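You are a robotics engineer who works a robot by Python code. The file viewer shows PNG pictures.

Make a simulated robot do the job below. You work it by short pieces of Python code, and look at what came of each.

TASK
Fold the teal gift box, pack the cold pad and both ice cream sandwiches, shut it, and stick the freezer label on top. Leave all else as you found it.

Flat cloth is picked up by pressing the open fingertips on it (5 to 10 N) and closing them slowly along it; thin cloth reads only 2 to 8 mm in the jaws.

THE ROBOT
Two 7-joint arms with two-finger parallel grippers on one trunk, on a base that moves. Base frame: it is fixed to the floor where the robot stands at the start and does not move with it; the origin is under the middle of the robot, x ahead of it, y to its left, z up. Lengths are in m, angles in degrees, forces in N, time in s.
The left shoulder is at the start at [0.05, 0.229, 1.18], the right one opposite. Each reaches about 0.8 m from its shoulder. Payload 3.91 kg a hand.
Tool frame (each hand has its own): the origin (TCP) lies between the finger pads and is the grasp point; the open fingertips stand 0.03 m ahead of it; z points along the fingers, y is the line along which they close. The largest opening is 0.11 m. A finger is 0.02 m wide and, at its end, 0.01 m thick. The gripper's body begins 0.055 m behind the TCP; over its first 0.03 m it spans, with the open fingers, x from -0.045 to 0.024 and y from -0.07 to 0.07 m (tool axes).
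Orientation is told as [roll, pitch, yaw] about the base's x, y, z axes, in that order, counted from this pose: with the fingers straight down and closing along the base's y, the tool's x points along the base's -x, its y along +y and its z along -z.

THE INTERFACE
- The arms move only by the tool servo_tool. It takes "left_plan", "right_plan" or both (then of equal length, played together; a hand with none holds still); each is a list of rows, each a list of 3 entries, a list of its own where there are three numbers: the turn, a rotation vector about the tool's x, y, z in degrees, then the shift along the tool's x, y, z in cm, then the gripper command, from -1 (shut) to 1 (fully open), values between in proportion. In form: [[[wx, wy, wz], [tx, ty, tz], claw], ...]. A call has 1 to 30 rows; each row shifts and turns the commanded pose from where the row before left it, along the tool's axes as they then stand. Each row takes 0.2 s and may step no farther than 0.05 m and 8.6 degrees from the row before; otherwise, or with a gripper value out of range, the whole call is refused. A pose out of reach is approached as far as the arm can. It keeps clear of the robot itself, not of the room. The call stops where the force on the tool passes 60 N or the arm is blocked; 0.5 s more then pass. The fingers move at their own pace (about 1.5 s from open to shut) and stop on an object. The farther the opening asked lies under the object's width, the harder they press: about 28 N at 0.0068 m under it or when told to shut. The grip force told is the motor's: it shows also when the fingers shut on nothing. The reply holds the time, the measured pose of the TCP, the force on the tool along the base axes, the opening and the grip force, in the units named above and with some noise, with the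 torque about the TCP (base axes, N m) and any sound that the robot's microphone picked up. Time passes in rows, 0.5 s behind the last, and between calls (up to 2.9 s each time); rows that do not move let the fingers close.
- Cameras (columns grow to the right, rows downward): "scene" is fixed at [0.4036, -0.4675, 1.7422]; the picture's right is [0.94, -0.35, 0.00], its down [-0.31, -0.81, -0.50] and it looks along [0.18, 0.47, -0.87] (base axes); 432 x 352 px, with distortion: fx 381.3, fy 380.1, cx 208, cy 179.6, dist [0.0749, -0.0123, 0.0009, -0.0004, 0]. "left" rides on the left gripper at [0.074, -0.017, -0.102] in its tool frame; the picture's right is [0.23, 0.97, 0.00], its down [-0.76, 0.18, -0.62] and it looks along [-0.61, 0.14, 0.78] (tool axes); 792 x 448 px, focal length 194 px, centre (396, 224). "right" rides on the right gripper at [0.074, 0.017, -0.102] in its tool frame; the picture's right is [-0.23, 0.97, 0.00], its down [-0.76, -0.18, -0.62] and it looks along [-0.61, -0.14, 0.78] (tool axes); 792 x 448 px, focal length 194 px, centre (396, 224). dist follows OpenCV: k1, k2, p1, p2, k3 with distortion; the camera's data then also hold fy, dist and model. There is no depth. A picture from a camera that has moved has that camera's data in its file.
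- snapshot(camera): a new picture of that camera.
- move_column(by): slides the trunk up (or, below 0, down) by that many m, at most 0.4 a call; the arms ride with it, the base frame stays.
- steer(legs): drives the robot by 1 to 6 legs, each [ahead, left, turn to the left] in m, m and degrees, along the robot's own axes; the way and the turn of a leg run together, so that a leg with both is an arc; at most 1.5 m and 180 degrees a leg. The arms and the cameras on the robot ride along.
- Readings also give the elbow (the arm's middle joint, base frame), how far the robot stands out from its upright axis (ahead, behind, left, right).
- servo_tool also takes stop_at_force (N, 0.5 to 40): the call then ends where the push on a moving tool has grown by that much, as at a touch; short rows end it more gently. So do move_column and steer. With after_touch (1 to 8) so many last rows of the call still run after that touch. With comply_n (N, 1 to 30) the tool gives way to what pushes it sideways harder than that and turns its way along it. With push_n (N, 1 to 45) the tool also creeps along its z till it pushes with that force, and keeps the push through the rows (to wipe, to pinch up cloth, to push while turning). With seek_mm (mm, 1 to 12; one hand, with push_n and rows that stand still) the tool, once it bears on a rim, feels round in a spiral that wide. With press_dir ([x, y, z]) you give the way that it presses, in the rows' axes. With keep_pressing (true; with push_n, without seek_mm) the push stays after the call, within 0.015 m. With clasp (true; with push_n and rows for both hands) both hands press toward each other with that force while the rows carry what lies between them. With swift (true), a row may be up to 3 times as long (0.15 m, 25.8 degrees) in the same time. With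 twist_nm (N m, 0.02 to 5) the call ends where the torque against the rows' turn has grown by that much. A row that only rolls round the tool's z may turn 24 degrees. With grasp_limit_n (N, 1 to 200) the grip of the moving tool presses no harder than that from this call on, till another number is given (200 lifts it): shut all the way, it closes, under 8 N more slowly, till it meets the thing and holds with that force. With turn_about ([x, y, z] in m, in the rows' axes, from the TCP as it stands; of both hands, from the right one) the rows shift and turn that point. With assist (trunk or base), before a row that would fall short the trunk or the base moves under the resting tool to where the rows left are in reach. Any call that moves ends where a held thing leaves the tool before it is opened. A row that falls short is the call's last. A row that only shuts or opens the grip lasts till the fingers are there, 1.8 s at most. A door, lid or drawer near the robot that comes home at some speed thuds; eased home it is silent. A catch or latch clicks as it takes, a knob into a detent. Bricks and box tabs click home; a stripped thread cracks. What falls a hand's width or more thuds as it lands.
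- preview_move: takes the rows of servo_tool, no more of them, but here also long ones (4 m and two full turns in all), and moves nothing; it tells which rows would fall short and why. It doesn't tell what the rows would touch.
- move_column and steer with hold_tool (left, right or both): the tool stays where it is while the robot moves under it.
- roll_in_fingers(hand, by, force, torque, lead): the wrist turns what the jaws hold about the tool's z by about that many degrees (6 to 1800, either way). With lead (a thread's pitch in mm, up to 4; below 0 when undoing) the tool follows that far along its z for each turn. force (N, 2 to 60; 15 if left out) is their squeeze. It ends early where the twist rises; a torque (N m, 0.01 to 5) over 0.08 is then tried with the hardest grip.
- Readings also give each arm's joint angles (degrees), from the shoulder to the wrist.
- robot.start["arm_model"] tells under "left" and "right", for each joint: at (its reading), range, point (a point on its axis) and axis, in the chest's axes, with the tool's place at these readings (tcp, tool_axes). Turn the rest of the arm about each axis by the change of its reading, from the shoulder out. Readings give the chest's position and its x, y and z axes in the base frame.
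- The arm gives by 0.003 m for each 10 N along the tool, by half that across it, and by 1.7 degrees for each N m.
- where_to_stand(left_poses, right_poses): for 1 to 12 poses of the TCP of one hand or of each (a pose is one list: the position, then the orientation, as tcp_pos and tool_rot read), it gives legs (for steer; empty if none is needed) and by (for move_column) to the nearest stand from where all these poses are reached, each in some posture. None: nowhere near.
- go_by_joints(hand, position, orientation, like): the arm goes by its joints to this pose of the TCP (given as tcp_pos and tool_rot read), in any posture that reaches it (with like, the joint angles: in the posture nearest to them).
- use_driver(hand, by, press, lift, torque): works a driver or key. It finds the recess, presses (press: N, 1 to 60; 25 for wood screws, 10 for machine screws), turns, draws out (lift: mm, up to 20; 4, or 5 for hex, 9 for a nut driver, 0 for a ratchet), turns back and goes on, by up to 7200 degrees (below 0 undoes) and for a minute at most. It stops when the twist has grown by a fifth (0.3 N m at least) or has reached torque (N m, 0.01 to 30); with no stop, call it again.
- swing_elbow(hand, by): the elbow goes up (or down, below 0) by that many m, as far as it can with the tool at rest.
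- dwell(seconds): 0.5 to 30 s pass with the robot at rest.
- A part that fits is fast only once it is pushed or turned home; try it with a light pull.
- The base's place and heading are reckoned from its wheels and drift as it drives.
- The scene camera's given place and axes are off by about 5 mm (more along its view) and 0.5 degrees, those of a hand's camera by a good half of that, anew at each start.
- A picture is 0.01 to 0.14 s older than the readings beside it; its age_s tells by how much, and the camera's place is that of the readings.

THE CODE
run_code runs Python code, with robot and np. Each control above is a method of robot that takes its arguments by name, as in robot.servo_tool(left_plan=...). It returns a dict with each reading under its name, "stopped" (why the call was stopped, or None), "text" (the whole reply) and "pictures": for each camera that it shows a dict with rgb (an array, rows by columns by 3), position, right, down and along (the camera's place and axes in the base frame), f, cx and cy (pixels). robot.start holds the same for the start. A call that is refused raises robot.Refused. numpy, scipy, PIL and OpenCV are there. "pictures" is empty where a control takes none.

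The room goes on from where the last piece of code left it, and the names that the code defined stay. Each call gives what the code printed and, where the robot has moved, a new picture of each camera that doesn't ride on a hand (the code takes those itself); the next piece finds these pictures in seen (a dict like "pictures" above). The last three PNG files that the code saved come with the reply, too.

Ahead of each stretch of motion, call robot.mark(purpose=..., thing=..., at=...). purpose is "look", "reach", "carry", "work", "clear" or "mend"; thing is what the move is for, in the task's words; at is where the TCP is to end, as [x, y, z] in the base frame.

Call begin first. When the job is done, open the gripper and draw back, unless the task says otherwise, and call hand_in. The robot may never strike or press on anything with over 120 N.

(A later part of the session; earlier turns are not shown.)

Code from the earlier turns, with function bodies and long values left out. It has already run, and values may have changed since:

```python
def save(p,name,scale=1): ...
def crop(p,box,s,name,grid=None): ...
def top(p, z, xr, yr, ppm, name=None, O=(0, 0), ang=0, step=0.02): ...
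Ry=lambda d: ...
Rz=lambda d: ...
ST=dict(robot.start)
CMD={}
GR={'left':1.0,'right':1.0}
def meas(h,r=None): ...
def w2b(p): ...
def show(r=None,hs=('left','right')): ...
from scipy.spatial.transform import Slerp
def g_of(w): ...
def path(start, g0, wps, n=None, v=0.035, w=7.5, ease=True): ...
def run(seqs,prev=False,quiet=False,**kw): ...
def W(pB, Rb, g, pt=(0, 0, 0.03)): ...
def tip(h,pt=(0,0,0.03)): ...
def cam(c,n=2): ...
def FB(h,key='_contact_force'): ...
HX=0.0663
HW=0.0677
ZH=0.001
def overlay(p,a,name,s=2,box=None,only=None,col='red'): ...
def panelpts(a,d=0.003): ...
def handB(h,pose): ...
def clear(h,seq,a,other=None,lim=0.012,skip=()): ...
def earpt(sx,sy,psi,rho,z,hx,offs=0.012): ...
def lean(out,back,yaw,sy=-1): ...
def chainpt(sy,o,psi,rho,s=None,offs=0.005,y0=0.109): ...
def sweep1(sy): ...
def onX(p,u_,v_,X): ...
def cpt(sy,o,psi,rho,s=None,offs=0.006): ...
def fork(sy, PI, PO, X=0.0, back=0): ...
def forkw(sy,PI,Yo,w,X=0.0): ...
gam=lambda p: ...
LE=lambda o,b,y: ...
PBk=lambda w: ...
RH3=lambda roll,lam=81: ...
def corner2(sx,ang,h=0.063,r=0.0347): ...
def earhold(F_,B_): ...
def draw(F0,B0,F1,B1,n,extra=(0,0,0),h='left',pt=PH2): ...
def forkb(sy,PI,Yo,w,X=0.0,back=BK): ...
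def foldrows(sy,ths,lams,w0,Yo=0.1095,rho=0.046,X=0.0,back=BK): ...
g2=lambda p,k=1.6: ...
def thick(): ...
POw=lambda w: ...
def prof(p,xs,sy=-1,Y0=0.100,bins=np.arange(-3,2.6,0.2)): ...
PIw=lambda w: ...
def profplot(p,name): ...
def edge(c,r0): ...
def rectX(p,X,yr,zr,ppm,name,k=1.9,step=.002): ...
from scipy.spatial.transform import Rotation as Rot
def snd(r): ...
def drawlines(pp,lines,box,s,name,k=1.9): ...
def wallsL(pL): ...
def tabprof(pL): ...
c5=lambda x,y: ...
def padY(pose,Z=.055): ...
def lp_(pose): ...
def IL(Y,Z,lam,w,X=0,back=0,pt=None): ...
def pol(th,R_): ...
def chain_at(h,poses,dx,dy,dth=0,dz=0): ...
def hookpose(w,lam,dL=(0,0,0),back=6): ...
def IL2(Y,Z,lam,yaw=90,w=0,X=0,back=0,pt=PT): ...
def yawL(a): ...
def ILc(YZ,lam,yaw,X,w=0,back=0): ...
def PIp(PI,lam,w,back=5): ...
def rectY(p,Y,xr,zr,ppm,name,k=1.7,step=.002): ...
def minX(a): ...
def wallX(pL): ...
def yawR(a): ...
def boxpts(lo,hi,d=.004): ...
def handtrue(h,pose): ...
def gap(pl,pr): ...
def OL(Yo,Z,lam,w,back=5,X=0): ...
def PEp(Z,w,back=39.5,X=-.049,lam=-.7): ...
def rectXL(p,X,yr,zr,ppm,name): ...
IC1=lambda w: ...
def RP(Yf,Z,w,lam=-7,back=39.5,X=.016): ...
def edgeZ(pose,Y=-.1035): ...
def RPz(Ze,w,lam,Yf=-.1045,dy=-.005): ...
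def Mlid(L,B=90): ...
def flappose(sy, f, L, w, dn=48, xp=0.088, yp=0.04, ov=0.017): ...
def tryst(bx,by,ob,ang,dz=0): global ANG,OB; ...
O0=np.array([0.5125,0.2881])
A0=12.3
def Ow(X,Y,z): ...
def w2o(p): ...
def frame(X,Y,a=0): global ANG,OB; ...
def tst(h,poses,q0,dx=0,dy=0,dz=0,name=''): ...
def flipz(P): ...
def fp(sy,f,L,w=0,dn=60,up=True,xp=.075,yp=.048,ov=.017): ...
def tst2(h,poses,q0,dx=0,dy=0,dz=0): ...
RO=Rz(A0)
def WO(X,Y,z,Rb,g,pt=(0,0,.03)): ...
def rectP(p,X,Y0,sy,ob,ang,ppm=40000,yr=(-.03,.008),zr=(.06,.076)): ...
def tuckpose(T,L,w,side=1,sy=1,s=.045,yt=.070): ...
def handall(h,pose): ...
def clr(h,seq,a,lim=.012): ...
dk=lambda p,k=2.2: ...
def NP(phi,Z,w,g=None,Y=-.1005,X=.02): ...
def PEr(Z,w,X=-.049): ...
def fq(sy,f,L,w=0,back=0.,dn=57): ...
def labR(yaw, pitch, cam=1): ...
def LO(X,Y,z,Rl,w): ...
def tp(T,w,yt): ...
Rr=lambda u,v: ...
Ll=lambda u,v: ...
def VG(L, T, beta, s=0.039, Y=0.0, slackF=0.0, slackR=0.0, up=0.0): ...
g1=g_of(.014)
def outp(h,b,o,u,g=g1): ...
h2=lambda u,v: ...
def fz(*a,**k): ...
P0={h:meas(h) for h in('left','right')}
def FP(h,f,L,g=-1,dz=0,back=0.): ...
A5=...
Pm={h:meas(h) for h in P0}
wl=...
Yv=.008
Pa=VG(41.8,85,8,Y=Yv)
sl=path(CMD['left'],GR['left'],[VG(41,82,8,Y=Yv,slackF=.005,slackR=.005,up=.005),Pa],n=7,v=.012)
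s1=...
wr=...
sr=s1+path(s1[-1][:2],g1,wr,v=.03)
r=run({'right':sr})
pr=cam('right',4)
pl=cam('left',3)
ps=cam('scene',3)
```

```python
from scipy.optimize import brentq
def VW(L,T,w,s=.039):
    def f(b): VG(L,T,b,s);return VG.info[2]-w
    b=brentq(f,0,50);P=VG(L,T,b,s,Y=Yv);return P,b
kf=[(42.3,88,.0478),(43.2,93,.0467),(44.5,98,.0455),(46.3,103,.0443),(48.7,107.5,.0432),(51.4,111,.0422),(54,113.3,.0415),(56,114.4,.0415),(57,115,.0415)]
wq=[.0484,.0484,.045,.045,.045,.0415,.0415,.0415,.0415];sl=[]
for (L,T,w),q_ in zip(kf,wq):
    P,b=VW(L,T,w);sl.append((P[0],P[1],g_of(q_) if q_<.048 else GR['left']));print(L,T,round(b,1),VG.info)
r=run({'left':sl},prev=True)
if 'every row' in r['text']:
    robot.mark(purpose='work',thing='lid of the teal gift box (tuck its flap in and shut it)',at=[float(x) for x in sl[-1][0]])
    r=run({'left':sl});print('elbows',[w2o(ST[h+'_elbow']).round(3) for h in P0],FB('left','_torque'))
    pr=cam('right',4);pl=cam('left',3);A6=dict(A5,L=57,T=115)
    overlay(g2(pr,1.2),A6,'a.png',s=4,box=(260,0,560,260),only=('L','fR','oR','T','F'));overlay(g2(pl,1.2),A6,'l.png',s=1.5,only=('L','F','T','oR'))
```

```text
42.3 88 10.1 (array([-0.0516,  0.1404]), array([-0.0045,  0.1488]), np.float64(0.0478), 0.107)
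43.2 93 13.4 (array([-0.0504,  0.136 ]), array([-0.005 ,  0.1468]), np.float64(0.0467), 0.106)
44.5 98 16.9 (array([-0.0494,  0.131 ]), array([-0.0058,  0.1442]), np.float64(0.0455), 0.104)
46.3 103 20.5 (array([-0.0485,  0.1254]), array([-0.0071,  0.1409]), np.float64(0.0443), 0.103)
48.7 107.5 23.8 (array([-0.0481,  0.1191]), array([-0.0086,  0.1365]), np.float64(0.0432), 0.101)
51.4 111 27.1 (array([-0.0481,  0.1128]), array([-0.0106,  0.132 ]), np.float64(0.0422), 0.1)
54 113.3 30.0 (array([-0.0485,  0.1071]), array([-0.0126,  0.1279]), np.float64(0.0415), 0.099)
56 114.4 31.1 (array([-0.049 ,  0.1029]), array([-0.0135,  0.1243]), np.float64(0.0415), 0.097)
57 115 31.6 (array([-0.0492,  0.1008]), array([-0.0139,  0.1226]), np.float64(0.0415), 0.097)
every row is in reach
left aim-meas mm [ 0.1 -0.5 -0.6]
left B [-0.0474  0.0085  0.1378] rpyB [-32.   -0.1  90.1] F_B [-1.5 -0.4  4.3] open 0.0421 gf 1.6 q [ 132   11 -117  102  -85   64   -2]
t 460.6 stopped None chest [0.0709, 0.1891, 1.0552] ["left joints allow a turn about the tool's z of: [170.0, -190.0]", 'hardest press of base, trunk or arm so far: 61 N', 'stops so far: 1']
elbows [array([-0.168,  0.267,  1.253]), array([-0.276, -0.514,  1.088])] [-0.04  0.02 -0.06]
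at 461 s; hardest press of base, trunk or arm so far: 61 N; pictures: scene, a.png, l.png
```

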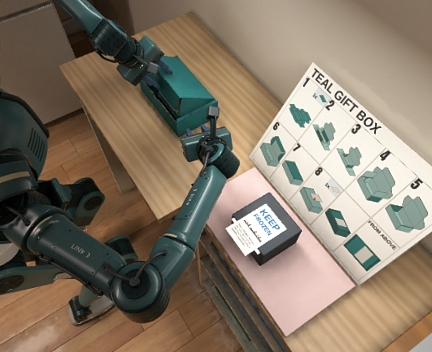

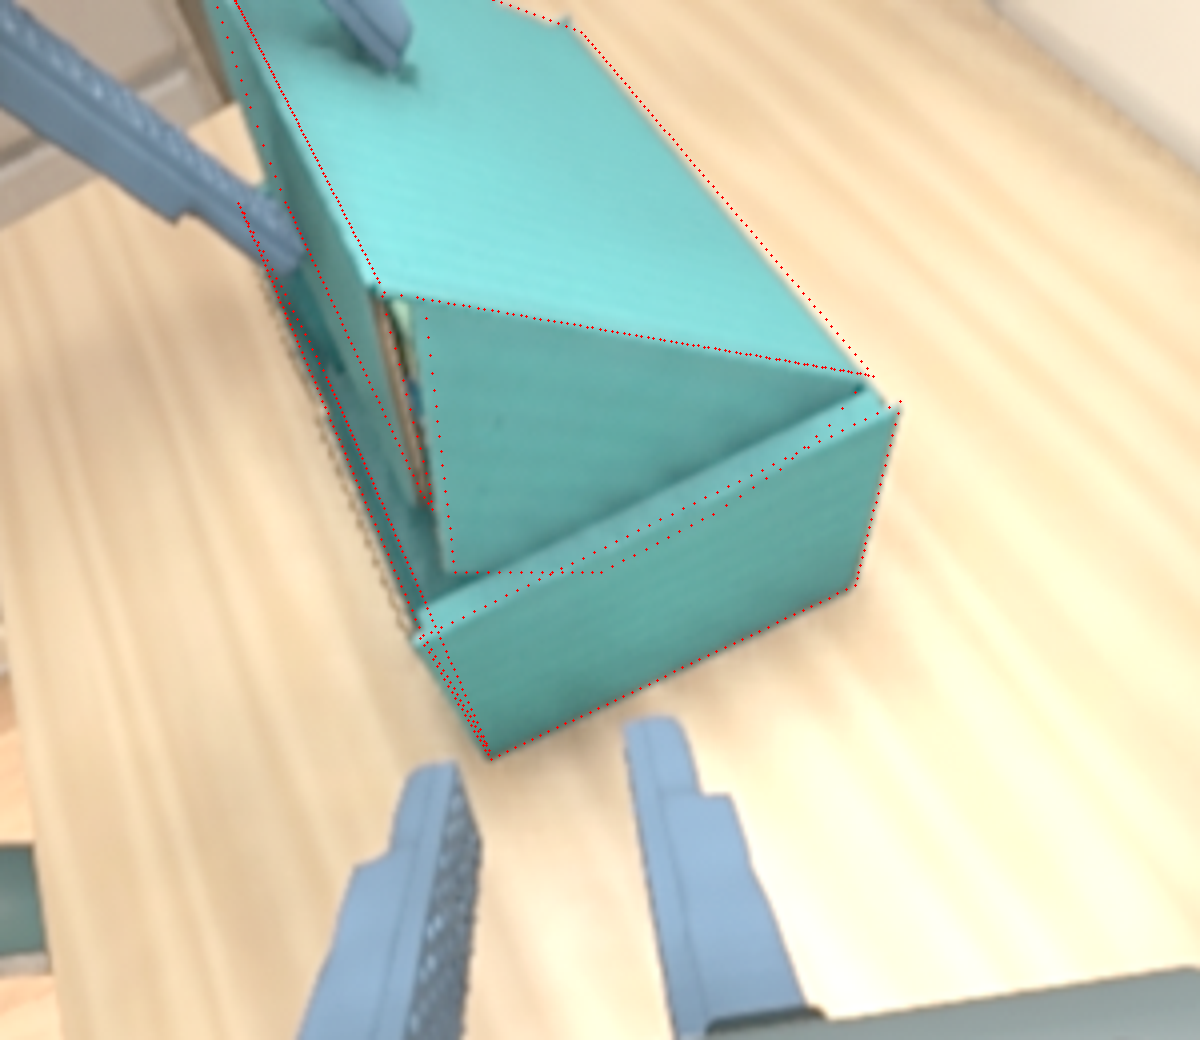

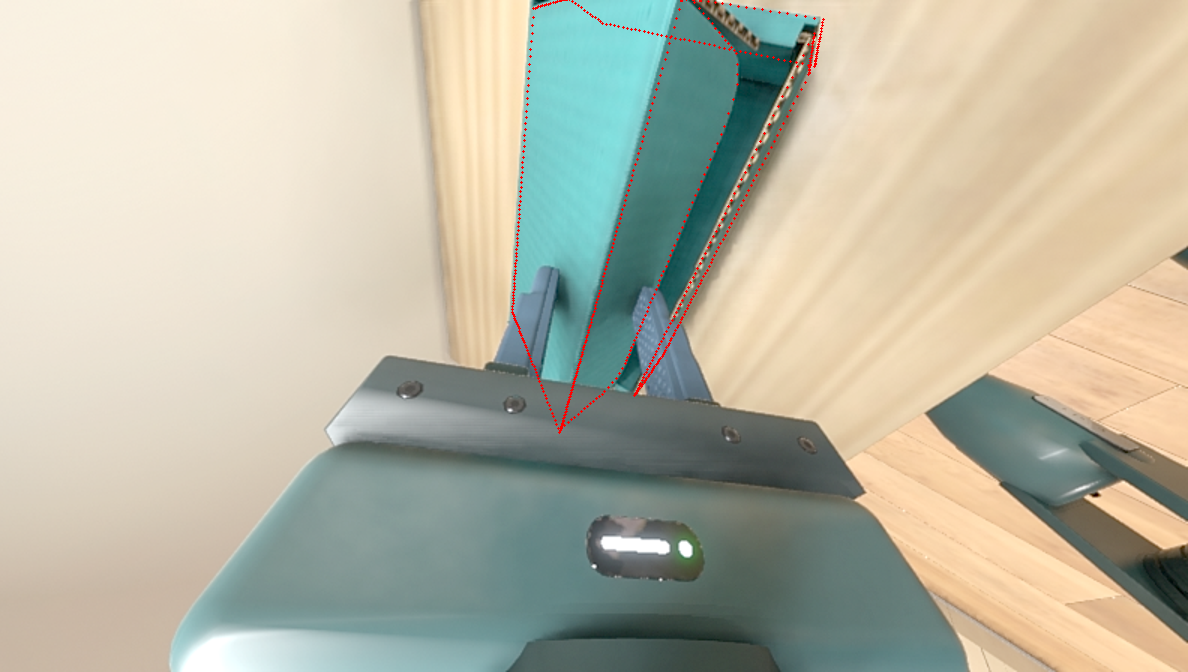

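```python
sl=[]
for L,T in((58.2,115),(60.5,115),(63,114.5),(65.3,113.5),(67,112.5)):
    P,b=VW(L,T,.0415);sl.append((P[0],P[1],GR['left']));print(L,round(b,1),VG.info)
def RP_(L,beta,w,d=.094,dz=0.):
    r_=np.radians(L);D=np.array([HX,ZH+HW])+d*np.array([-np.sin(r_),np.cos(r_)])+.0015*np.array([np.cos(r_),np.sin(r_)])
    return W((D[0],Yv,D[1]+dz),Ry(-beta)@Rz(90),g_of(w),pt=(0,-w/2,.03))
sl+=[RP_(68,33,.046),RP_(69.5,28,.052),RP_(72,23,.058),RP_(75.5,19,.058),RP_(79.5,16,.058),RP_(83.5,15,.058),RP_(86.5,15,.058),RP_(88,15,.058)]
for P in sl[4:]:
    w=(P[2]+1)*.055;print('rear',w2b(P[0]+P[1]@[0,-w/2,.03]).round(4),'front',w2b(P[0]+P[1]@[0,w/2,.03]).round(4),w2b(P[0]+P[1]@[0,w/2+.01,.03]).round(4))
r=run({'left':sl},prev=True)
if 'every row' in r['text']:
    robot.mark(purpose='work',thing='lid of the teal gift box (shut it)',at=[float(x) for x in sl[-1][0]])
    r=run({'left':sl},stop_at_force=14);print('elbows',[w2o(ST[h+'_elbow']).round(3) for h in P0],FB('left','_torque'))
    pr=cam('right',4);pl=cam('left',3);A6=dict(A5,L=88,T=91)
    overlay(g2(pr,1.2),A6,'a.png',s=4,box=(260,0,560,260),only=('L','oR','F'));save(g2(pl,1.2),'l.png',2)
```

```text
58.2 32.8 (array([-0.0499,  0.0984]), array([-0.015 ,  0.1209]), np.float64(0.0415), 0.097)
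60.5 35.1 (array([-0.051 ,  0.0937]), array([-0.017 ,  0.1175]), np.float64(0.0415), 0.097)
63 38.1 (array([-0.0523,  0.0886]), array([-0.0196,  0.1142]), np.float64(0.0415), 0.097)
65.3 41.1 (array([-0.0537,  0.0839]), array([-0.0224,  0.1111]), np.float64(0.0415), 0.098)
67 43.7 (array([-0.0547,  0.0803]), array([-0.0247,  0.109 ]), np.float64(0.0415), 0.1)
rear [-0.0247  0.008   0.109 ] front [-0.0547  0.008   0.0803] [-0.062   0.008   0.0734]
rear [-0.0203  0.008   0.1053] front [-0.0589  0.008   0.0803] [-0.0673  0.008   0.0748]
rear [-0.0212  0.008   0.103 ] front [-0.0671  0.008   0.0786] [-0.076   0.008   0.0739]
rear [-0.0226  0.008   0.0992] front [-0.076   0.008   0.0765] [-0.0852  0.008   0.0726]
rear [-0.0243  0.008   0.0937] front [-0.0792  0.008   0.0748] [-0.0886  0.008   0.0715]
rear [-0.0259  0.008   0.0873] front [-0.0816  0.008   0.0713] [-0.0912  0.008   0.0686]
rear [-0.0269  0.008   0.0808] front [-0.0829  0.008   0.0658] [-0.0926  0.008   0.0632]
rear [-0.0274  0.008   0.0759] front [-0.0835  0.008   0.0609] [-0.0931  0.008   0.0583]
rear [-0.0276  0.008   0.0735] front [-0.0836  0.008   0.0585] [-0.0933  0.008   0.0559]
every row is in reach
Traceback (most recent call last):
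  File "code256", line 13, in <module>
    r=run({'left':sl},stop_at_force=14);print('elbows',[w2o(ST[h+'_elbow']).round(3) for h in P0],FB('left','_torque'))
  File "code10", line 31, in run
    r=upd(robot.servo_tool(**args,**kw))
          ~~~~~~~~~~~~~~~~^^^^^^^^^^^^^
Refused: row 6 steps farther than a row can; nothing moved
at 461 s; hardest press of base, trunk or arm so far: 61 N; pictures: scene
```

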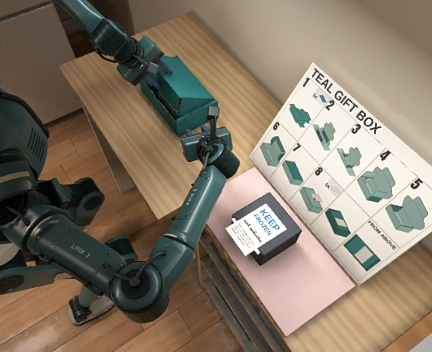

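```python
sl=[]
for L,T,g in((58.2,115,GR['left']),(60.5,115,GR['left']),(63,114.5,g_of(.045)),(65.3,113.5,g_of(.045)),(67,112.5,g_of(.045))):
    P=VG(L,T,32,Y=Yv);sl.append((P[0],P[1],g));print(L,VG.info)
sl+=[RP_(68.3,29,.049),RP_(70,25.5,.0535),RP_(72.5,22,.058),RP_(75.8,19,.058),RP_(79.5,16,.058),RP_(83.5,15,.058),RP_(86.5,15,.058),RP_(88,15,.058)]
for P in sl[4:9]:
    w=(P[2]+1)*.055;print('rear',w2b(P[0]+P[1]@[0,-w/2,.03]).round(4),'front',w2b(P[0]+P[1]@[0,w/2,.03]).round(4),w2b(P[0]+P[1]@[0,w/2+.01,.03]).round(4))
robot.mark(purpose='work',thing='lid of the teal gift box (shut it)',at=[float(x) for x in sl[-1][0]])
r=run({'left':sl},stop_at_force=14);print('elbows',[w2o(ST[h+'_elbow']).round(3) for h in P0],FB('left','_torque'))
pr=cam('right',4);pl=cam('left',3);A6=dict(A5,L=88,T=91)
overlay(g2(pr,1.2),A6,'a.png',s=4,box=(260,0,560,260),only=('L','oR','F'));save(g2(pl,1.2),'l.png',2)
```

```text
58.2 (array([-0.0499,  0.0984]), array([-0.0144,  0.1205]), np.float64(0.0418), 0.096)
60.5 (array([-0.051 ,  0.0937]), array([-0.0148,  0.1163]), np.float64(0.0426), 0.094)
63 (array([-0.0523,  0.0886]), array([-0.0151,  0.1118]), np.float64(0.0439), 0.092)
65.3 (array([-0.0537,  0.0839]), array([-0.0153,  0.1079]), np.float64(0.0453), 0.09)
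67 (array([-0.0547,  0.0803]), array([-0.0153,  0.105 ]), np.float64(0.0465), 0.089)
rear [-0.0159  0.008   0.1046] front [-0.0541  0.008   0.0807] [-0.0626  0.008   0.0754]
rear [-0.0205  0.008   0.1048] front [-0.0633  0.008   0.0811] [-0.0721  0.008   0.0762]
rear [-0.0215  0.008   0.1023] front [-0.0698  0.008   0.0792] [-0.0788  0.008   0.0749]
rear [-0.0229  0.008   0.0984] front [-0.0767  0.008   0.0767] [-0.0859  0.008   0.0729]
rear [-0.0245  0.008   0.0932] front [-0.0793  0.008   0.0743] [-0.0888  0.008   0.0711]
left aim-meas mm [-0.7 -0.5 -0.5]
left B [-0.0626  0.0085  0.0955] rpyB [-15.4  -0.6  90.1] F_B [0.3 0.2 3.6] open 0.0573 gf 0.6 q [ 125   11 -116   95  -72   68  -13]
t 463.6 stopped None chest [0.0706, 0.1888, 1.0528] ["left joints allow a turn about the tool's z of: [160.0, -210.0]", 'hardest press of base, trunk or arm so far: 61 N', 'stops so far: 1']
elbows [array([-0.146,  0.267,  1.221]), array([-0.278, -0.516,  1.086])] [-0.02 -0.12 -0.02]
at 464 s; hardest press of base, trunk or arm so far: 61 N; pictures: scene, a.png, l.png
```

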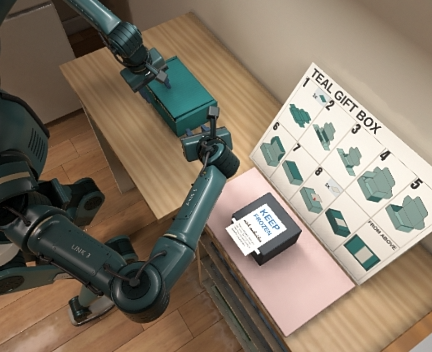

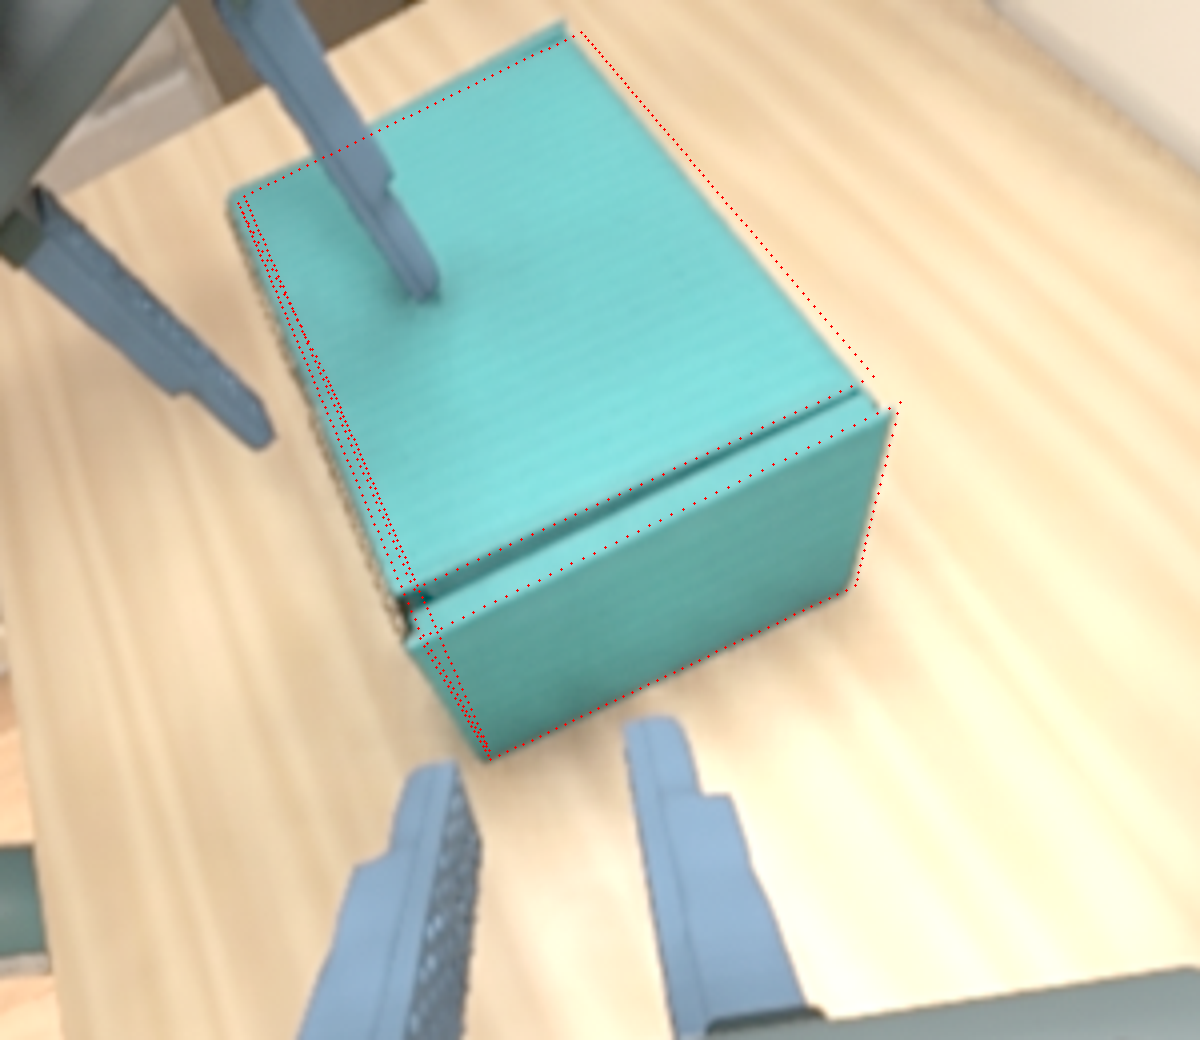

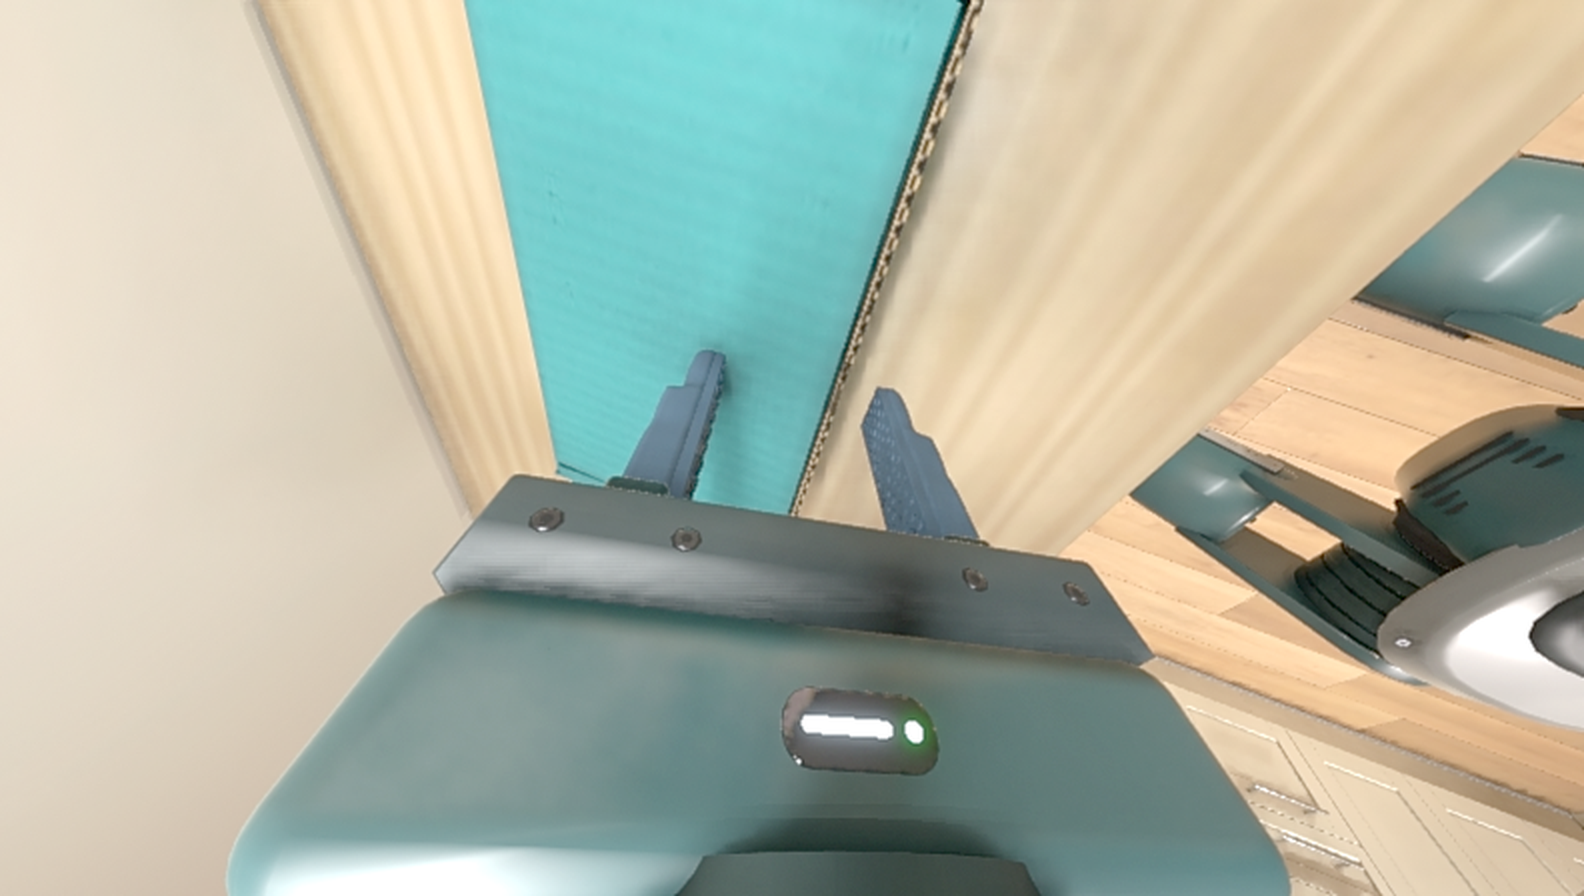

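```python
p,R=CMD['left'];sl=[(p+np.array([0,0,-d]),R,GR['left']) for d in(.002,.004,.006,.008,.010,.012,.014)]
robot.mark(purpose='work',thing='lid of the teal gift box (press it shut)',at=[float(x) for x in sl[2][0]])
r=run({'left':sl},stop_at_force=9);print(tip('left',(0,-.029,.03)),FB('left','_torque'))
pr=cam('right',4);pl=cam('left',3)
crop(g2(pr,1.2),(290,0,520,210),5,'a.png',20);save(g2(pl,1.2),'l.png',2)
```

```text
left aim-meas mm [ 0.9 -0.2 -7.4]
left B [-0.0642  0.0082  0.0884] rpyB [-15.7  -0.7  90.3] F_B [-0.6  0.6  2.3] open 0.0573 gf 0.6 q [ 124   10 -116   96  -73   68  -12]
t 465.6 stopped stopped in row 7 (left hand): the force on the tool changed by as much as was asked; the commanded pose now lies on the row's line, as far along as the tool got chest [0.0707, 0.1888, 1.0527] ["left joints allow a turn about the tool's z of: [160.0, -210.0]", 'hardest press of base, trunk or arm so far: 61 N', 'stops so far: 1', "stopped in row 7 (left hand): the force on the tool changed by as much as was asked; the commanded pose now lies on the row's line, as far along as the tool got"]
[-0.0282  0.0087  0.0674] [ 0.01 -0.06  0.02]
at 466 s; hardest press of base, trunk or arm so far: 61 N; pictures: scene, a.png, l.png
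```

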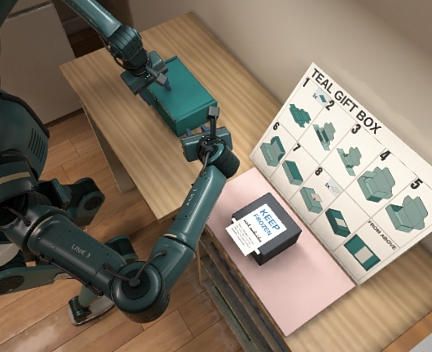

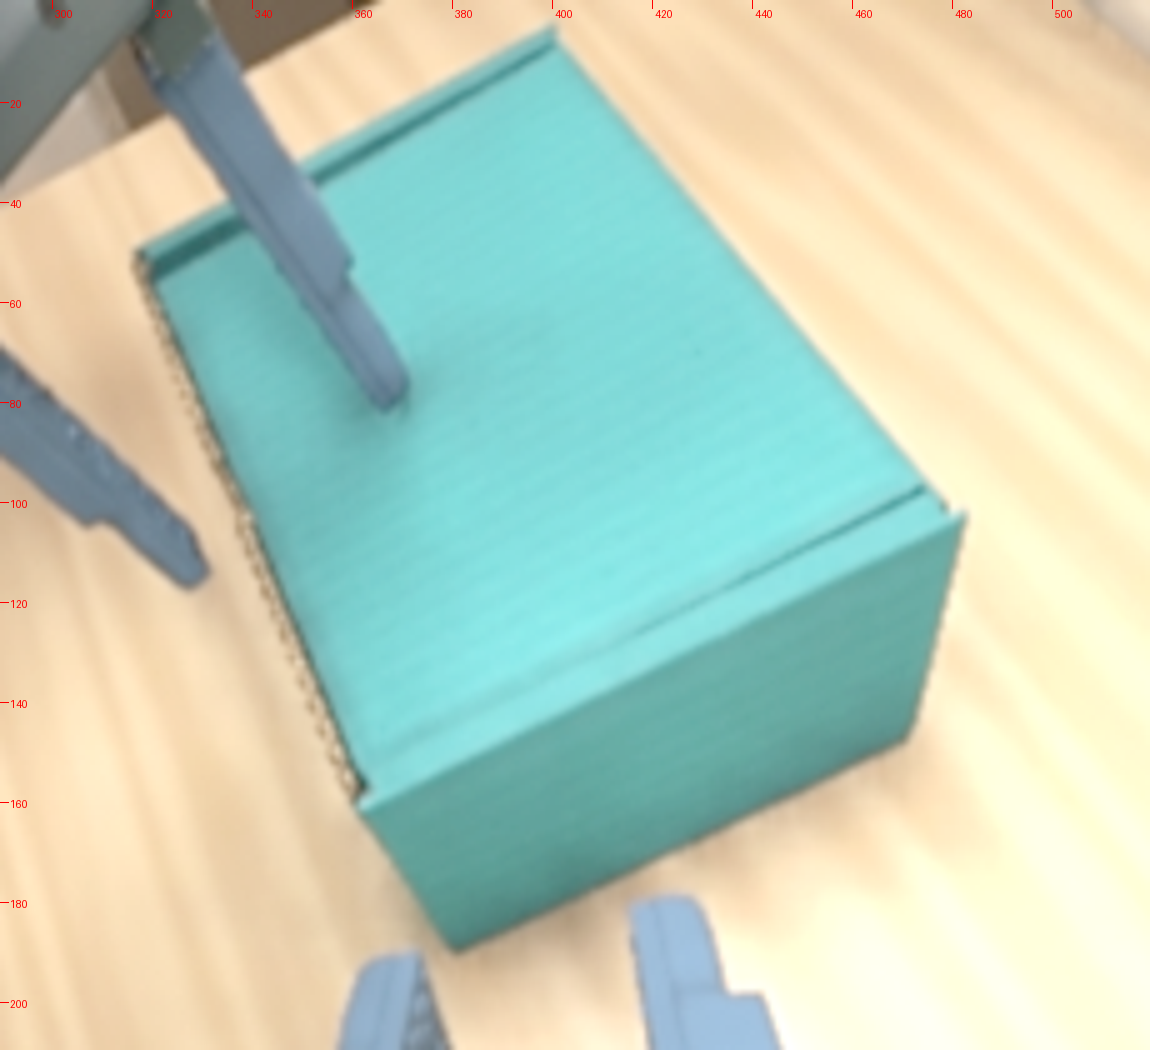

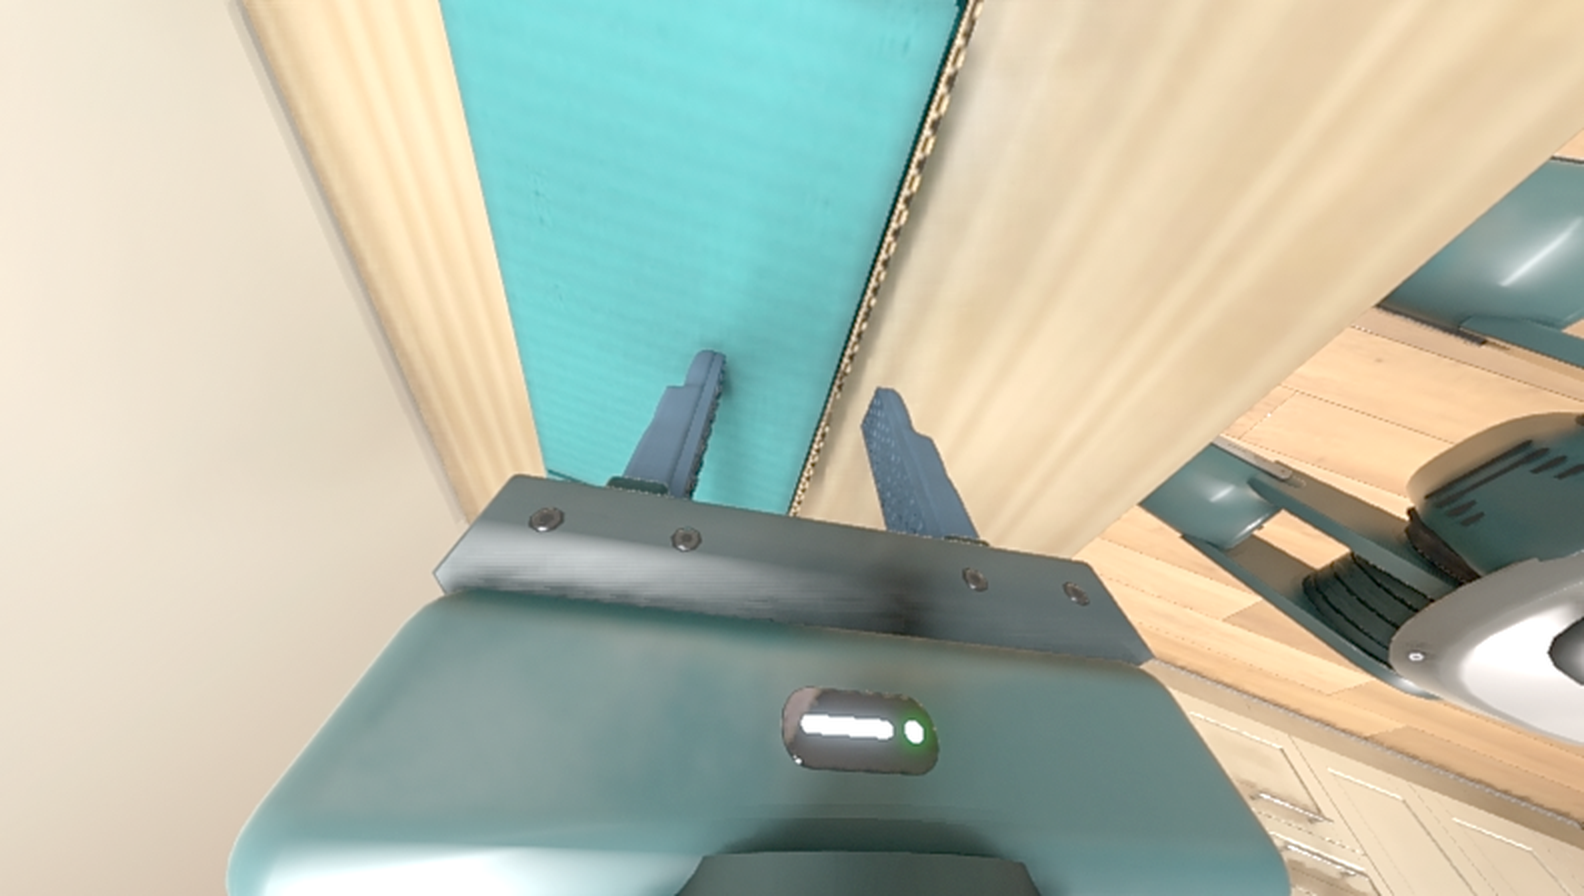

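```python
show()
ps=cam('scene',4);pr=cam('right',2);pl=cam('left',2)
save(ps,'a.png',2);save(pr,'b.png',1.5);save(pl,'c.png',1.5)
print(w2o(ST['left_elbow']),w2o(ST['right_elbow']))
```

```text
left B [-0.0642  0.0082  0.0884] rpyB [-15.7  -0.7  90.3] F_B [-0.6  0.6  2.3] open 0.0573 gf 0.6 q [ 124   10 -116   96  -73   68  -12]
right B [-0.0574 -0.2031  0.1164] rpyB [  -1.3   57.2 -106.1] F_B [ 1.1  0.9 -0.2] open 0.0298 gf 0.1 q [ 107   69 -106  103  -37   51  -60]
t 465.6 stopped stopped in row 7 (left hand): the force on the tool changed by as much as was asked; the commanded pose now lies on the row's line, as far along as the tool got chest [0.0707, 0.1888, 1.0527] ["left joints allow a turn about the tool's z of: [160.0, -210.0]", 'hardest press of base, trunk or arm so far: 61 N', 'stops so far: 1', "stopped in row 7 (left hand): the force on the tool changed by as much as was asked; the commanded pose now lies on the row's line, as far along as the tool got"]
[-0.1449  0.2635  1.2202] [-0.2777 -0.5164  1.0857]
at 466 s; hardest press of base, trunk or arm so far: 61 N; pictures: a.png, b.png, c.png
```

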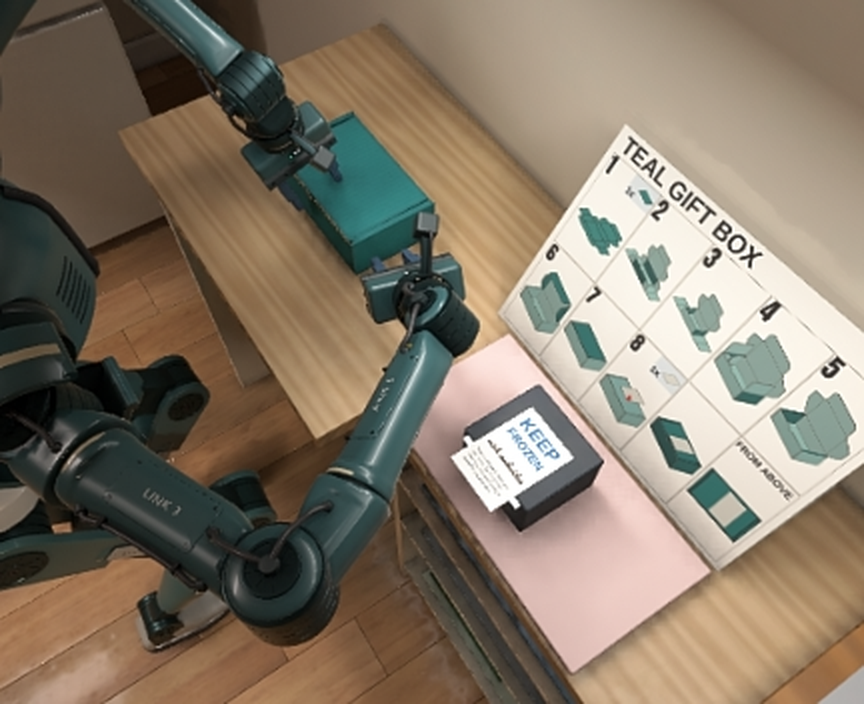

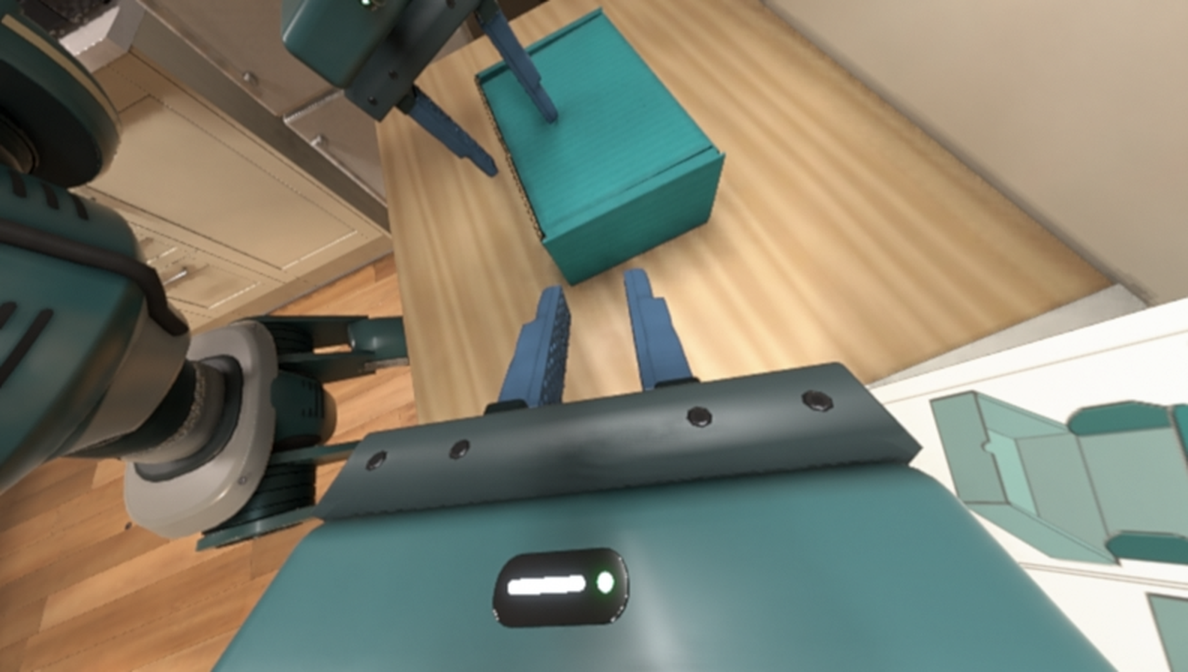

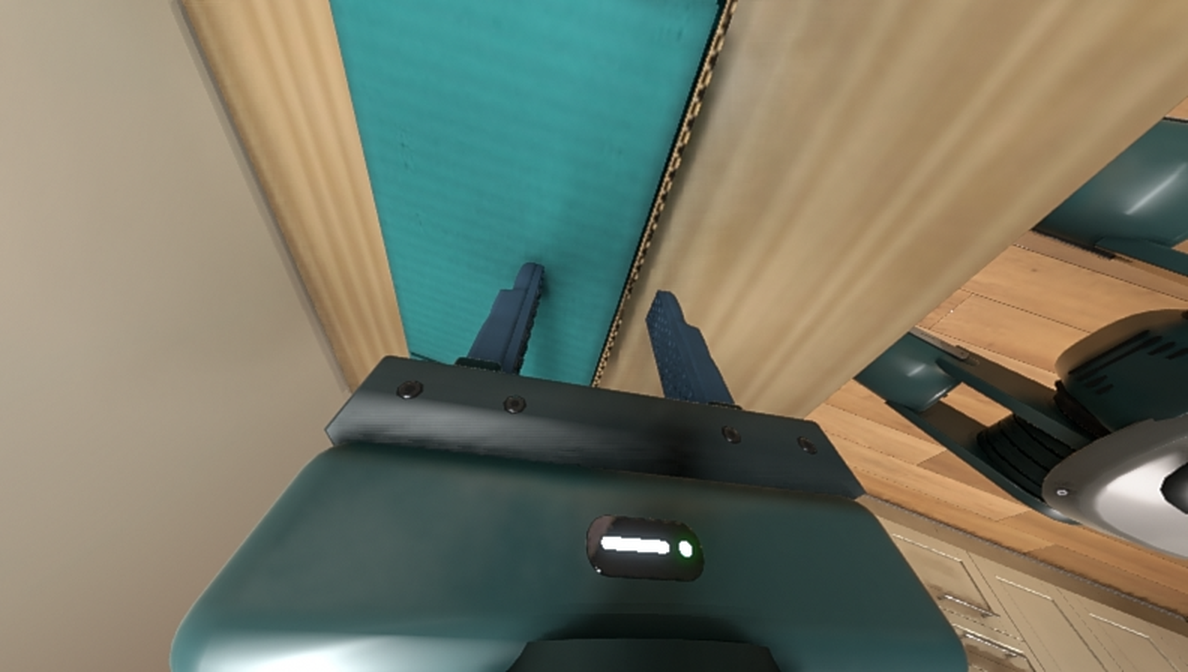

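```python
top(ps,0.9455,(-0.10,0.12),(-0.60,-0.38),3500,'a.png',O=O0,ang=A0,step=0.02)
crop(ps,(215,180,315,280),8,'b.png',grid=10)
p,R=meas('right');print(w2o(p+R@[0,0,.03]),(RO.T@R).round(2))
R1=labR(50,0,-1);print(R1.round(2))
def slerpR(Ra,Rb,t): return Slerp([0,1],Rot.from_matrix([Ra,Rb]))(t).as_matrix()
Rc=RO.T@R
print(np.degrees(Rot.from_matrix(Rc.T@R1).magnitude()))
wps=[LO(0.0,-0.30,1.01,slerpR(Rc,R1,.3),.03),LO(-0.075,-0.46,1.00,slerpR(Rc,R1,.75),.03),LO(-0.085,-0.535,.946,R1,.03)]
CMD['right']=meas('right')
seq=path(CMD['right'],GR['right'],wps)
print(len(seq))
tst('right',seq,ST['right_joint angles'])
r=run({'right':seq},prev=True)
```

```text
[ 0.028  -0.1871  0.9607] [[ 0.14  0.97  0.2 ]
 [ 0.52 -0.25  0.82]
 [ 0.84 -0.01 -0.54]]
[[ 0.77  0.    0.64]
 [-0.64  0.    0.77]
 [ 0.   -1.    0.  ]]
103.25528405905294
16
    right [ 88  71 -82 103 -44  57 -53] err 0.000 marg 41(j4) elb [-0.28 -0.52  1.05] wr [-0.02 -0.38  1.08]
    right [ 81  74 -73 102 -42  60 -51] err 0.000 marg 42(j4) elb [-0.3  -0.52  1.04] wr [-0.02 -0.4   1.09]
    right [ 76  77 -67 100 -37  63 -48] err 0.000 marg 44(j4) elb [-0.31 -0.53  1.04] wr [-0.03 -0.44  1.09]
    right [ 73  80 -64  98 -32  66 -46] err 0.000 marg 45(j4) elb [-0.33 -0.53  1.04] wr [-0.04 -0.47  1.09]
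    right [ 69  83 -61  96 -27  67 -45] err 0.000 marg 47(j6) elb [-0.35 -0.54  1.04] wr [-0.05 -0.5   1.08]
    right [ 65  87 -60  94 -21  69 -45] err 0.000 marg 46(j6) elb [-0.37 -0.54  1.05] wr [-0.07 -0.52  1.07]
    right [ 60  91 -59  93 -14  70 -45] err 0.000 marg 44(j6) elb [-0.39 -0.54  1.06] wr [-0.09 -0.55  1.06]
    right [ 55  96 -59  92  -7  72 -45] err 0.000 marg 43(j6) elb [-0.41 -0.54  1.07] wr [-0.11 -0.58  1.05]
    right [ 51 100 -60  91  -1  74 -45] err 0.000 marg 40(j6) elb [-0.42 -0.54  1.08] wr [-0.13 -0.6   1.04]
    right [ 49 103 -63  89   5  77 -44] err 0.000 marg 38(j6) elb [-0.44 -0.54  1.09] wr [-0.16 -0.62  1.03]
    right [ 48 105 -66  87  10  79 -42] err 0.000 marg 36(j6) elb [-0.44 -0.54  1.1 ] wr [-0.17 -0.64  1.02]
    right [ 47 106 -69  84  13  81 -39] err 0.000 marg 34(j6) elb [-0.44 -0.54  1.1 ] wr [-0.19 -0.66  1.01]
    right [ 46 105 -72  80  17  83 -36] err 0.000 marg 32(j6) elb [-0.44 -0.54  1.1 ] wr [-0.2  -0.68  0.99]
    right [ 44 104 -75  77  21  84 -34] err 0.000 marg 30(j6) elb [-0.44 -0.54  1.1 ] wr [-0.21 -0.69  0.97]
    right [ 42 103 -77  74  24  85 -32] err 0.000 marg 29(j6) elb [-0.43 -0.54  1.09] wr [-0.22 -0.7   0.95]
    right [ 40 103 -78  73  25  86 -31] err 0.000 marg 29(j6) elb [-0.43 -0.54  1.09] wr [-0.23 -0.7   0.95]
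every row is in reach
at 466 s; hardest press of base, trunk or arm so far: 61 N; pictures: scene, a.png, b.png
```

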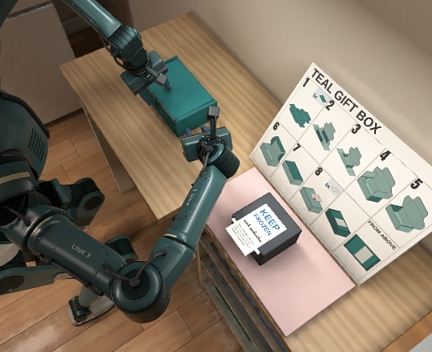

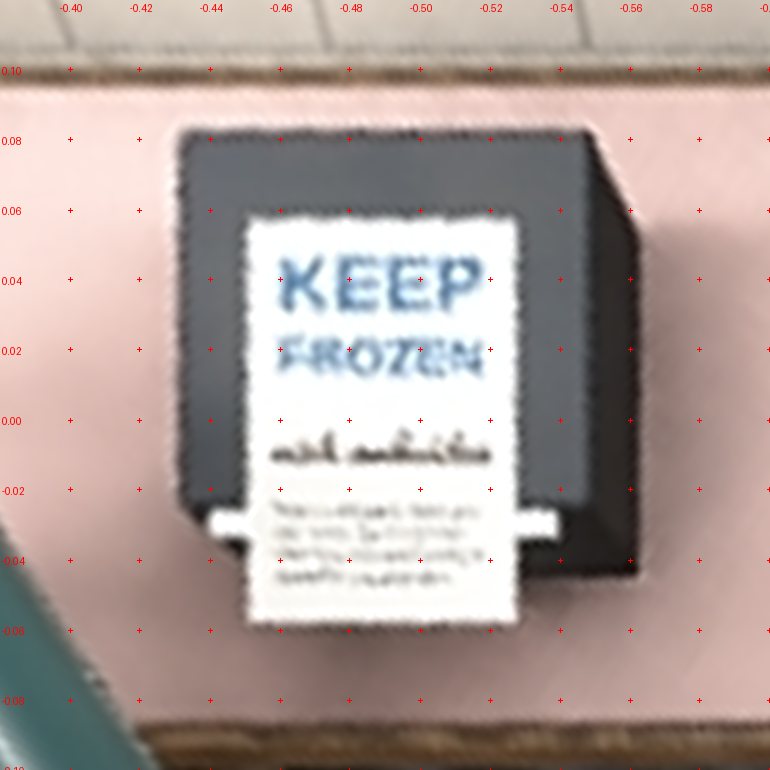

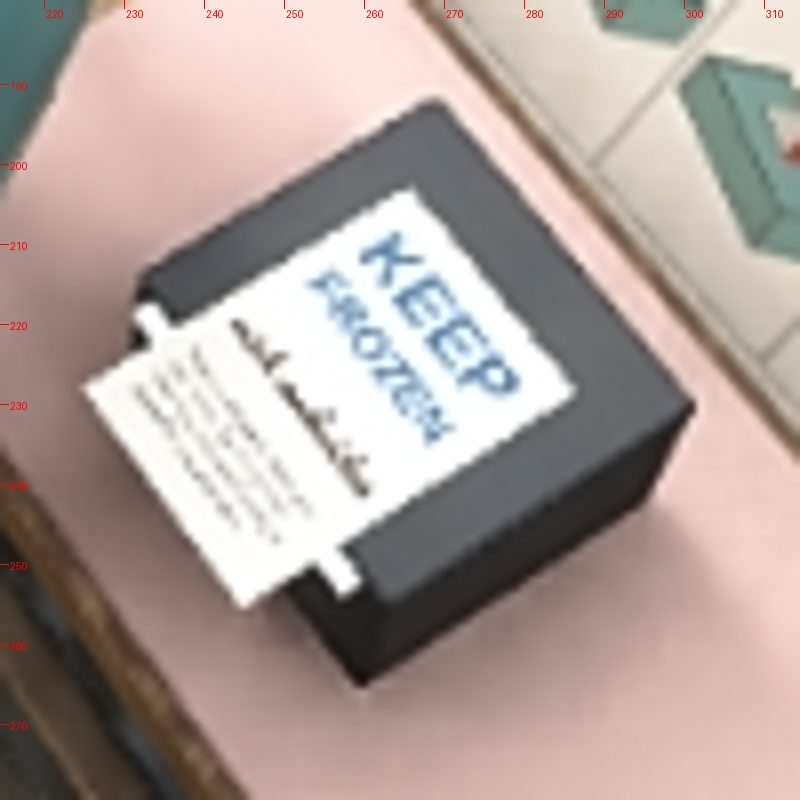

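```python
def envclr(h,seq):
    out=[]
    for pose in seq:
        P=np.vstack(list(handall(h,pose).values()));Q=np.c_[(P[:,:2]-O0)@Rz(A0)[:2,:2],P[:,2]]
        lo=np.array([-.058,-.546,.87]);hi=np.array([.083,-.428,.947])
        d=np.linalg.norm(np.maximum(0,np.maximum(lo-Q,Q-hi)),axis=1).min()
        m=(Q[:,1]<-.27)&(Q[:,2]<1.13)
        c=(0.14+(Q[m,2]-.87)*0.56-Q[m,0]).min() if m.any() else 9
        out.append((round(d*1000),round(c*1000),round(Q[:,2].min(),3)))
    return out
wps=[LO(0.0,-0.30,1.005,slerpR(Rc,R1,.3),.03),LO(-0.078,-0.46,0.99,slerpR(Rc,R1,.75),.03),LO(-0.083,-0.535,.946,R1,.03)]
seq=path(CMD['right'],GR['right'],wps)
print(envclr('right',seq))
ec=envclr('right',seq)
assert min(e[0] for e in ec)>=12 and min(e[1] for e in ec)>30
robot.mark(purpose='reach',thing='freezer label',at=[float(x) for x in seq[-1][0]])
r=run({'right':seq})
print(w2o(ST['right_elbow']),FB('left'))
pr=cam('right',3);save(pr,'b.png',1.5)
```

```text
[(845, 342, np.float64(0.096)), (847, 357, np.float64(0.105)), (853, 377, np.float64(0.115)), (862, 395, np.float64(0.122)), (875, 410, np.float64(0.125)), (895, 424, np.float64(0.121)), (920, 442, np.float64(0.113)), (946, 462, np.float64(0.104)), (975, 481, np.float64(0.096)), (1005, 498, np.float64(0.087)), (1034, 511, np.float64(0.079)), (1044, 519, np.float64(0.071)), (1057, 522, np.float64(0.06)), (1072, 521, np.float64(0.047)), (1084, 519, np.float64(0.036)), (1089, 517, np.float64(0.031))]
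right aim-meas mm [-0.2  1.7  0.2]
right B [-0.1855 -0.5497  0.0853] rpyB [-90.   -0.1 139.4] F_B [-0.5 -0.3  0.2] open 0.0298 gf 0.0 q [  97  104 -114   72    7   82  -18]
t 469.2 stopped None chest [0.07, 0.1873, 1.05] ["right joints allow a turn about the tool's z of: [200.0, -180.0]", 'hardest press of base, trunk or arm so far: 61 N', 'stops so far: 1']
[-0.4554 -0.5414  1.0333] [0.03 1.02 2.2 ]
at 469 s; hardest press of base, trunk or arm so far: 61 N; pictures: scene, b.png
```

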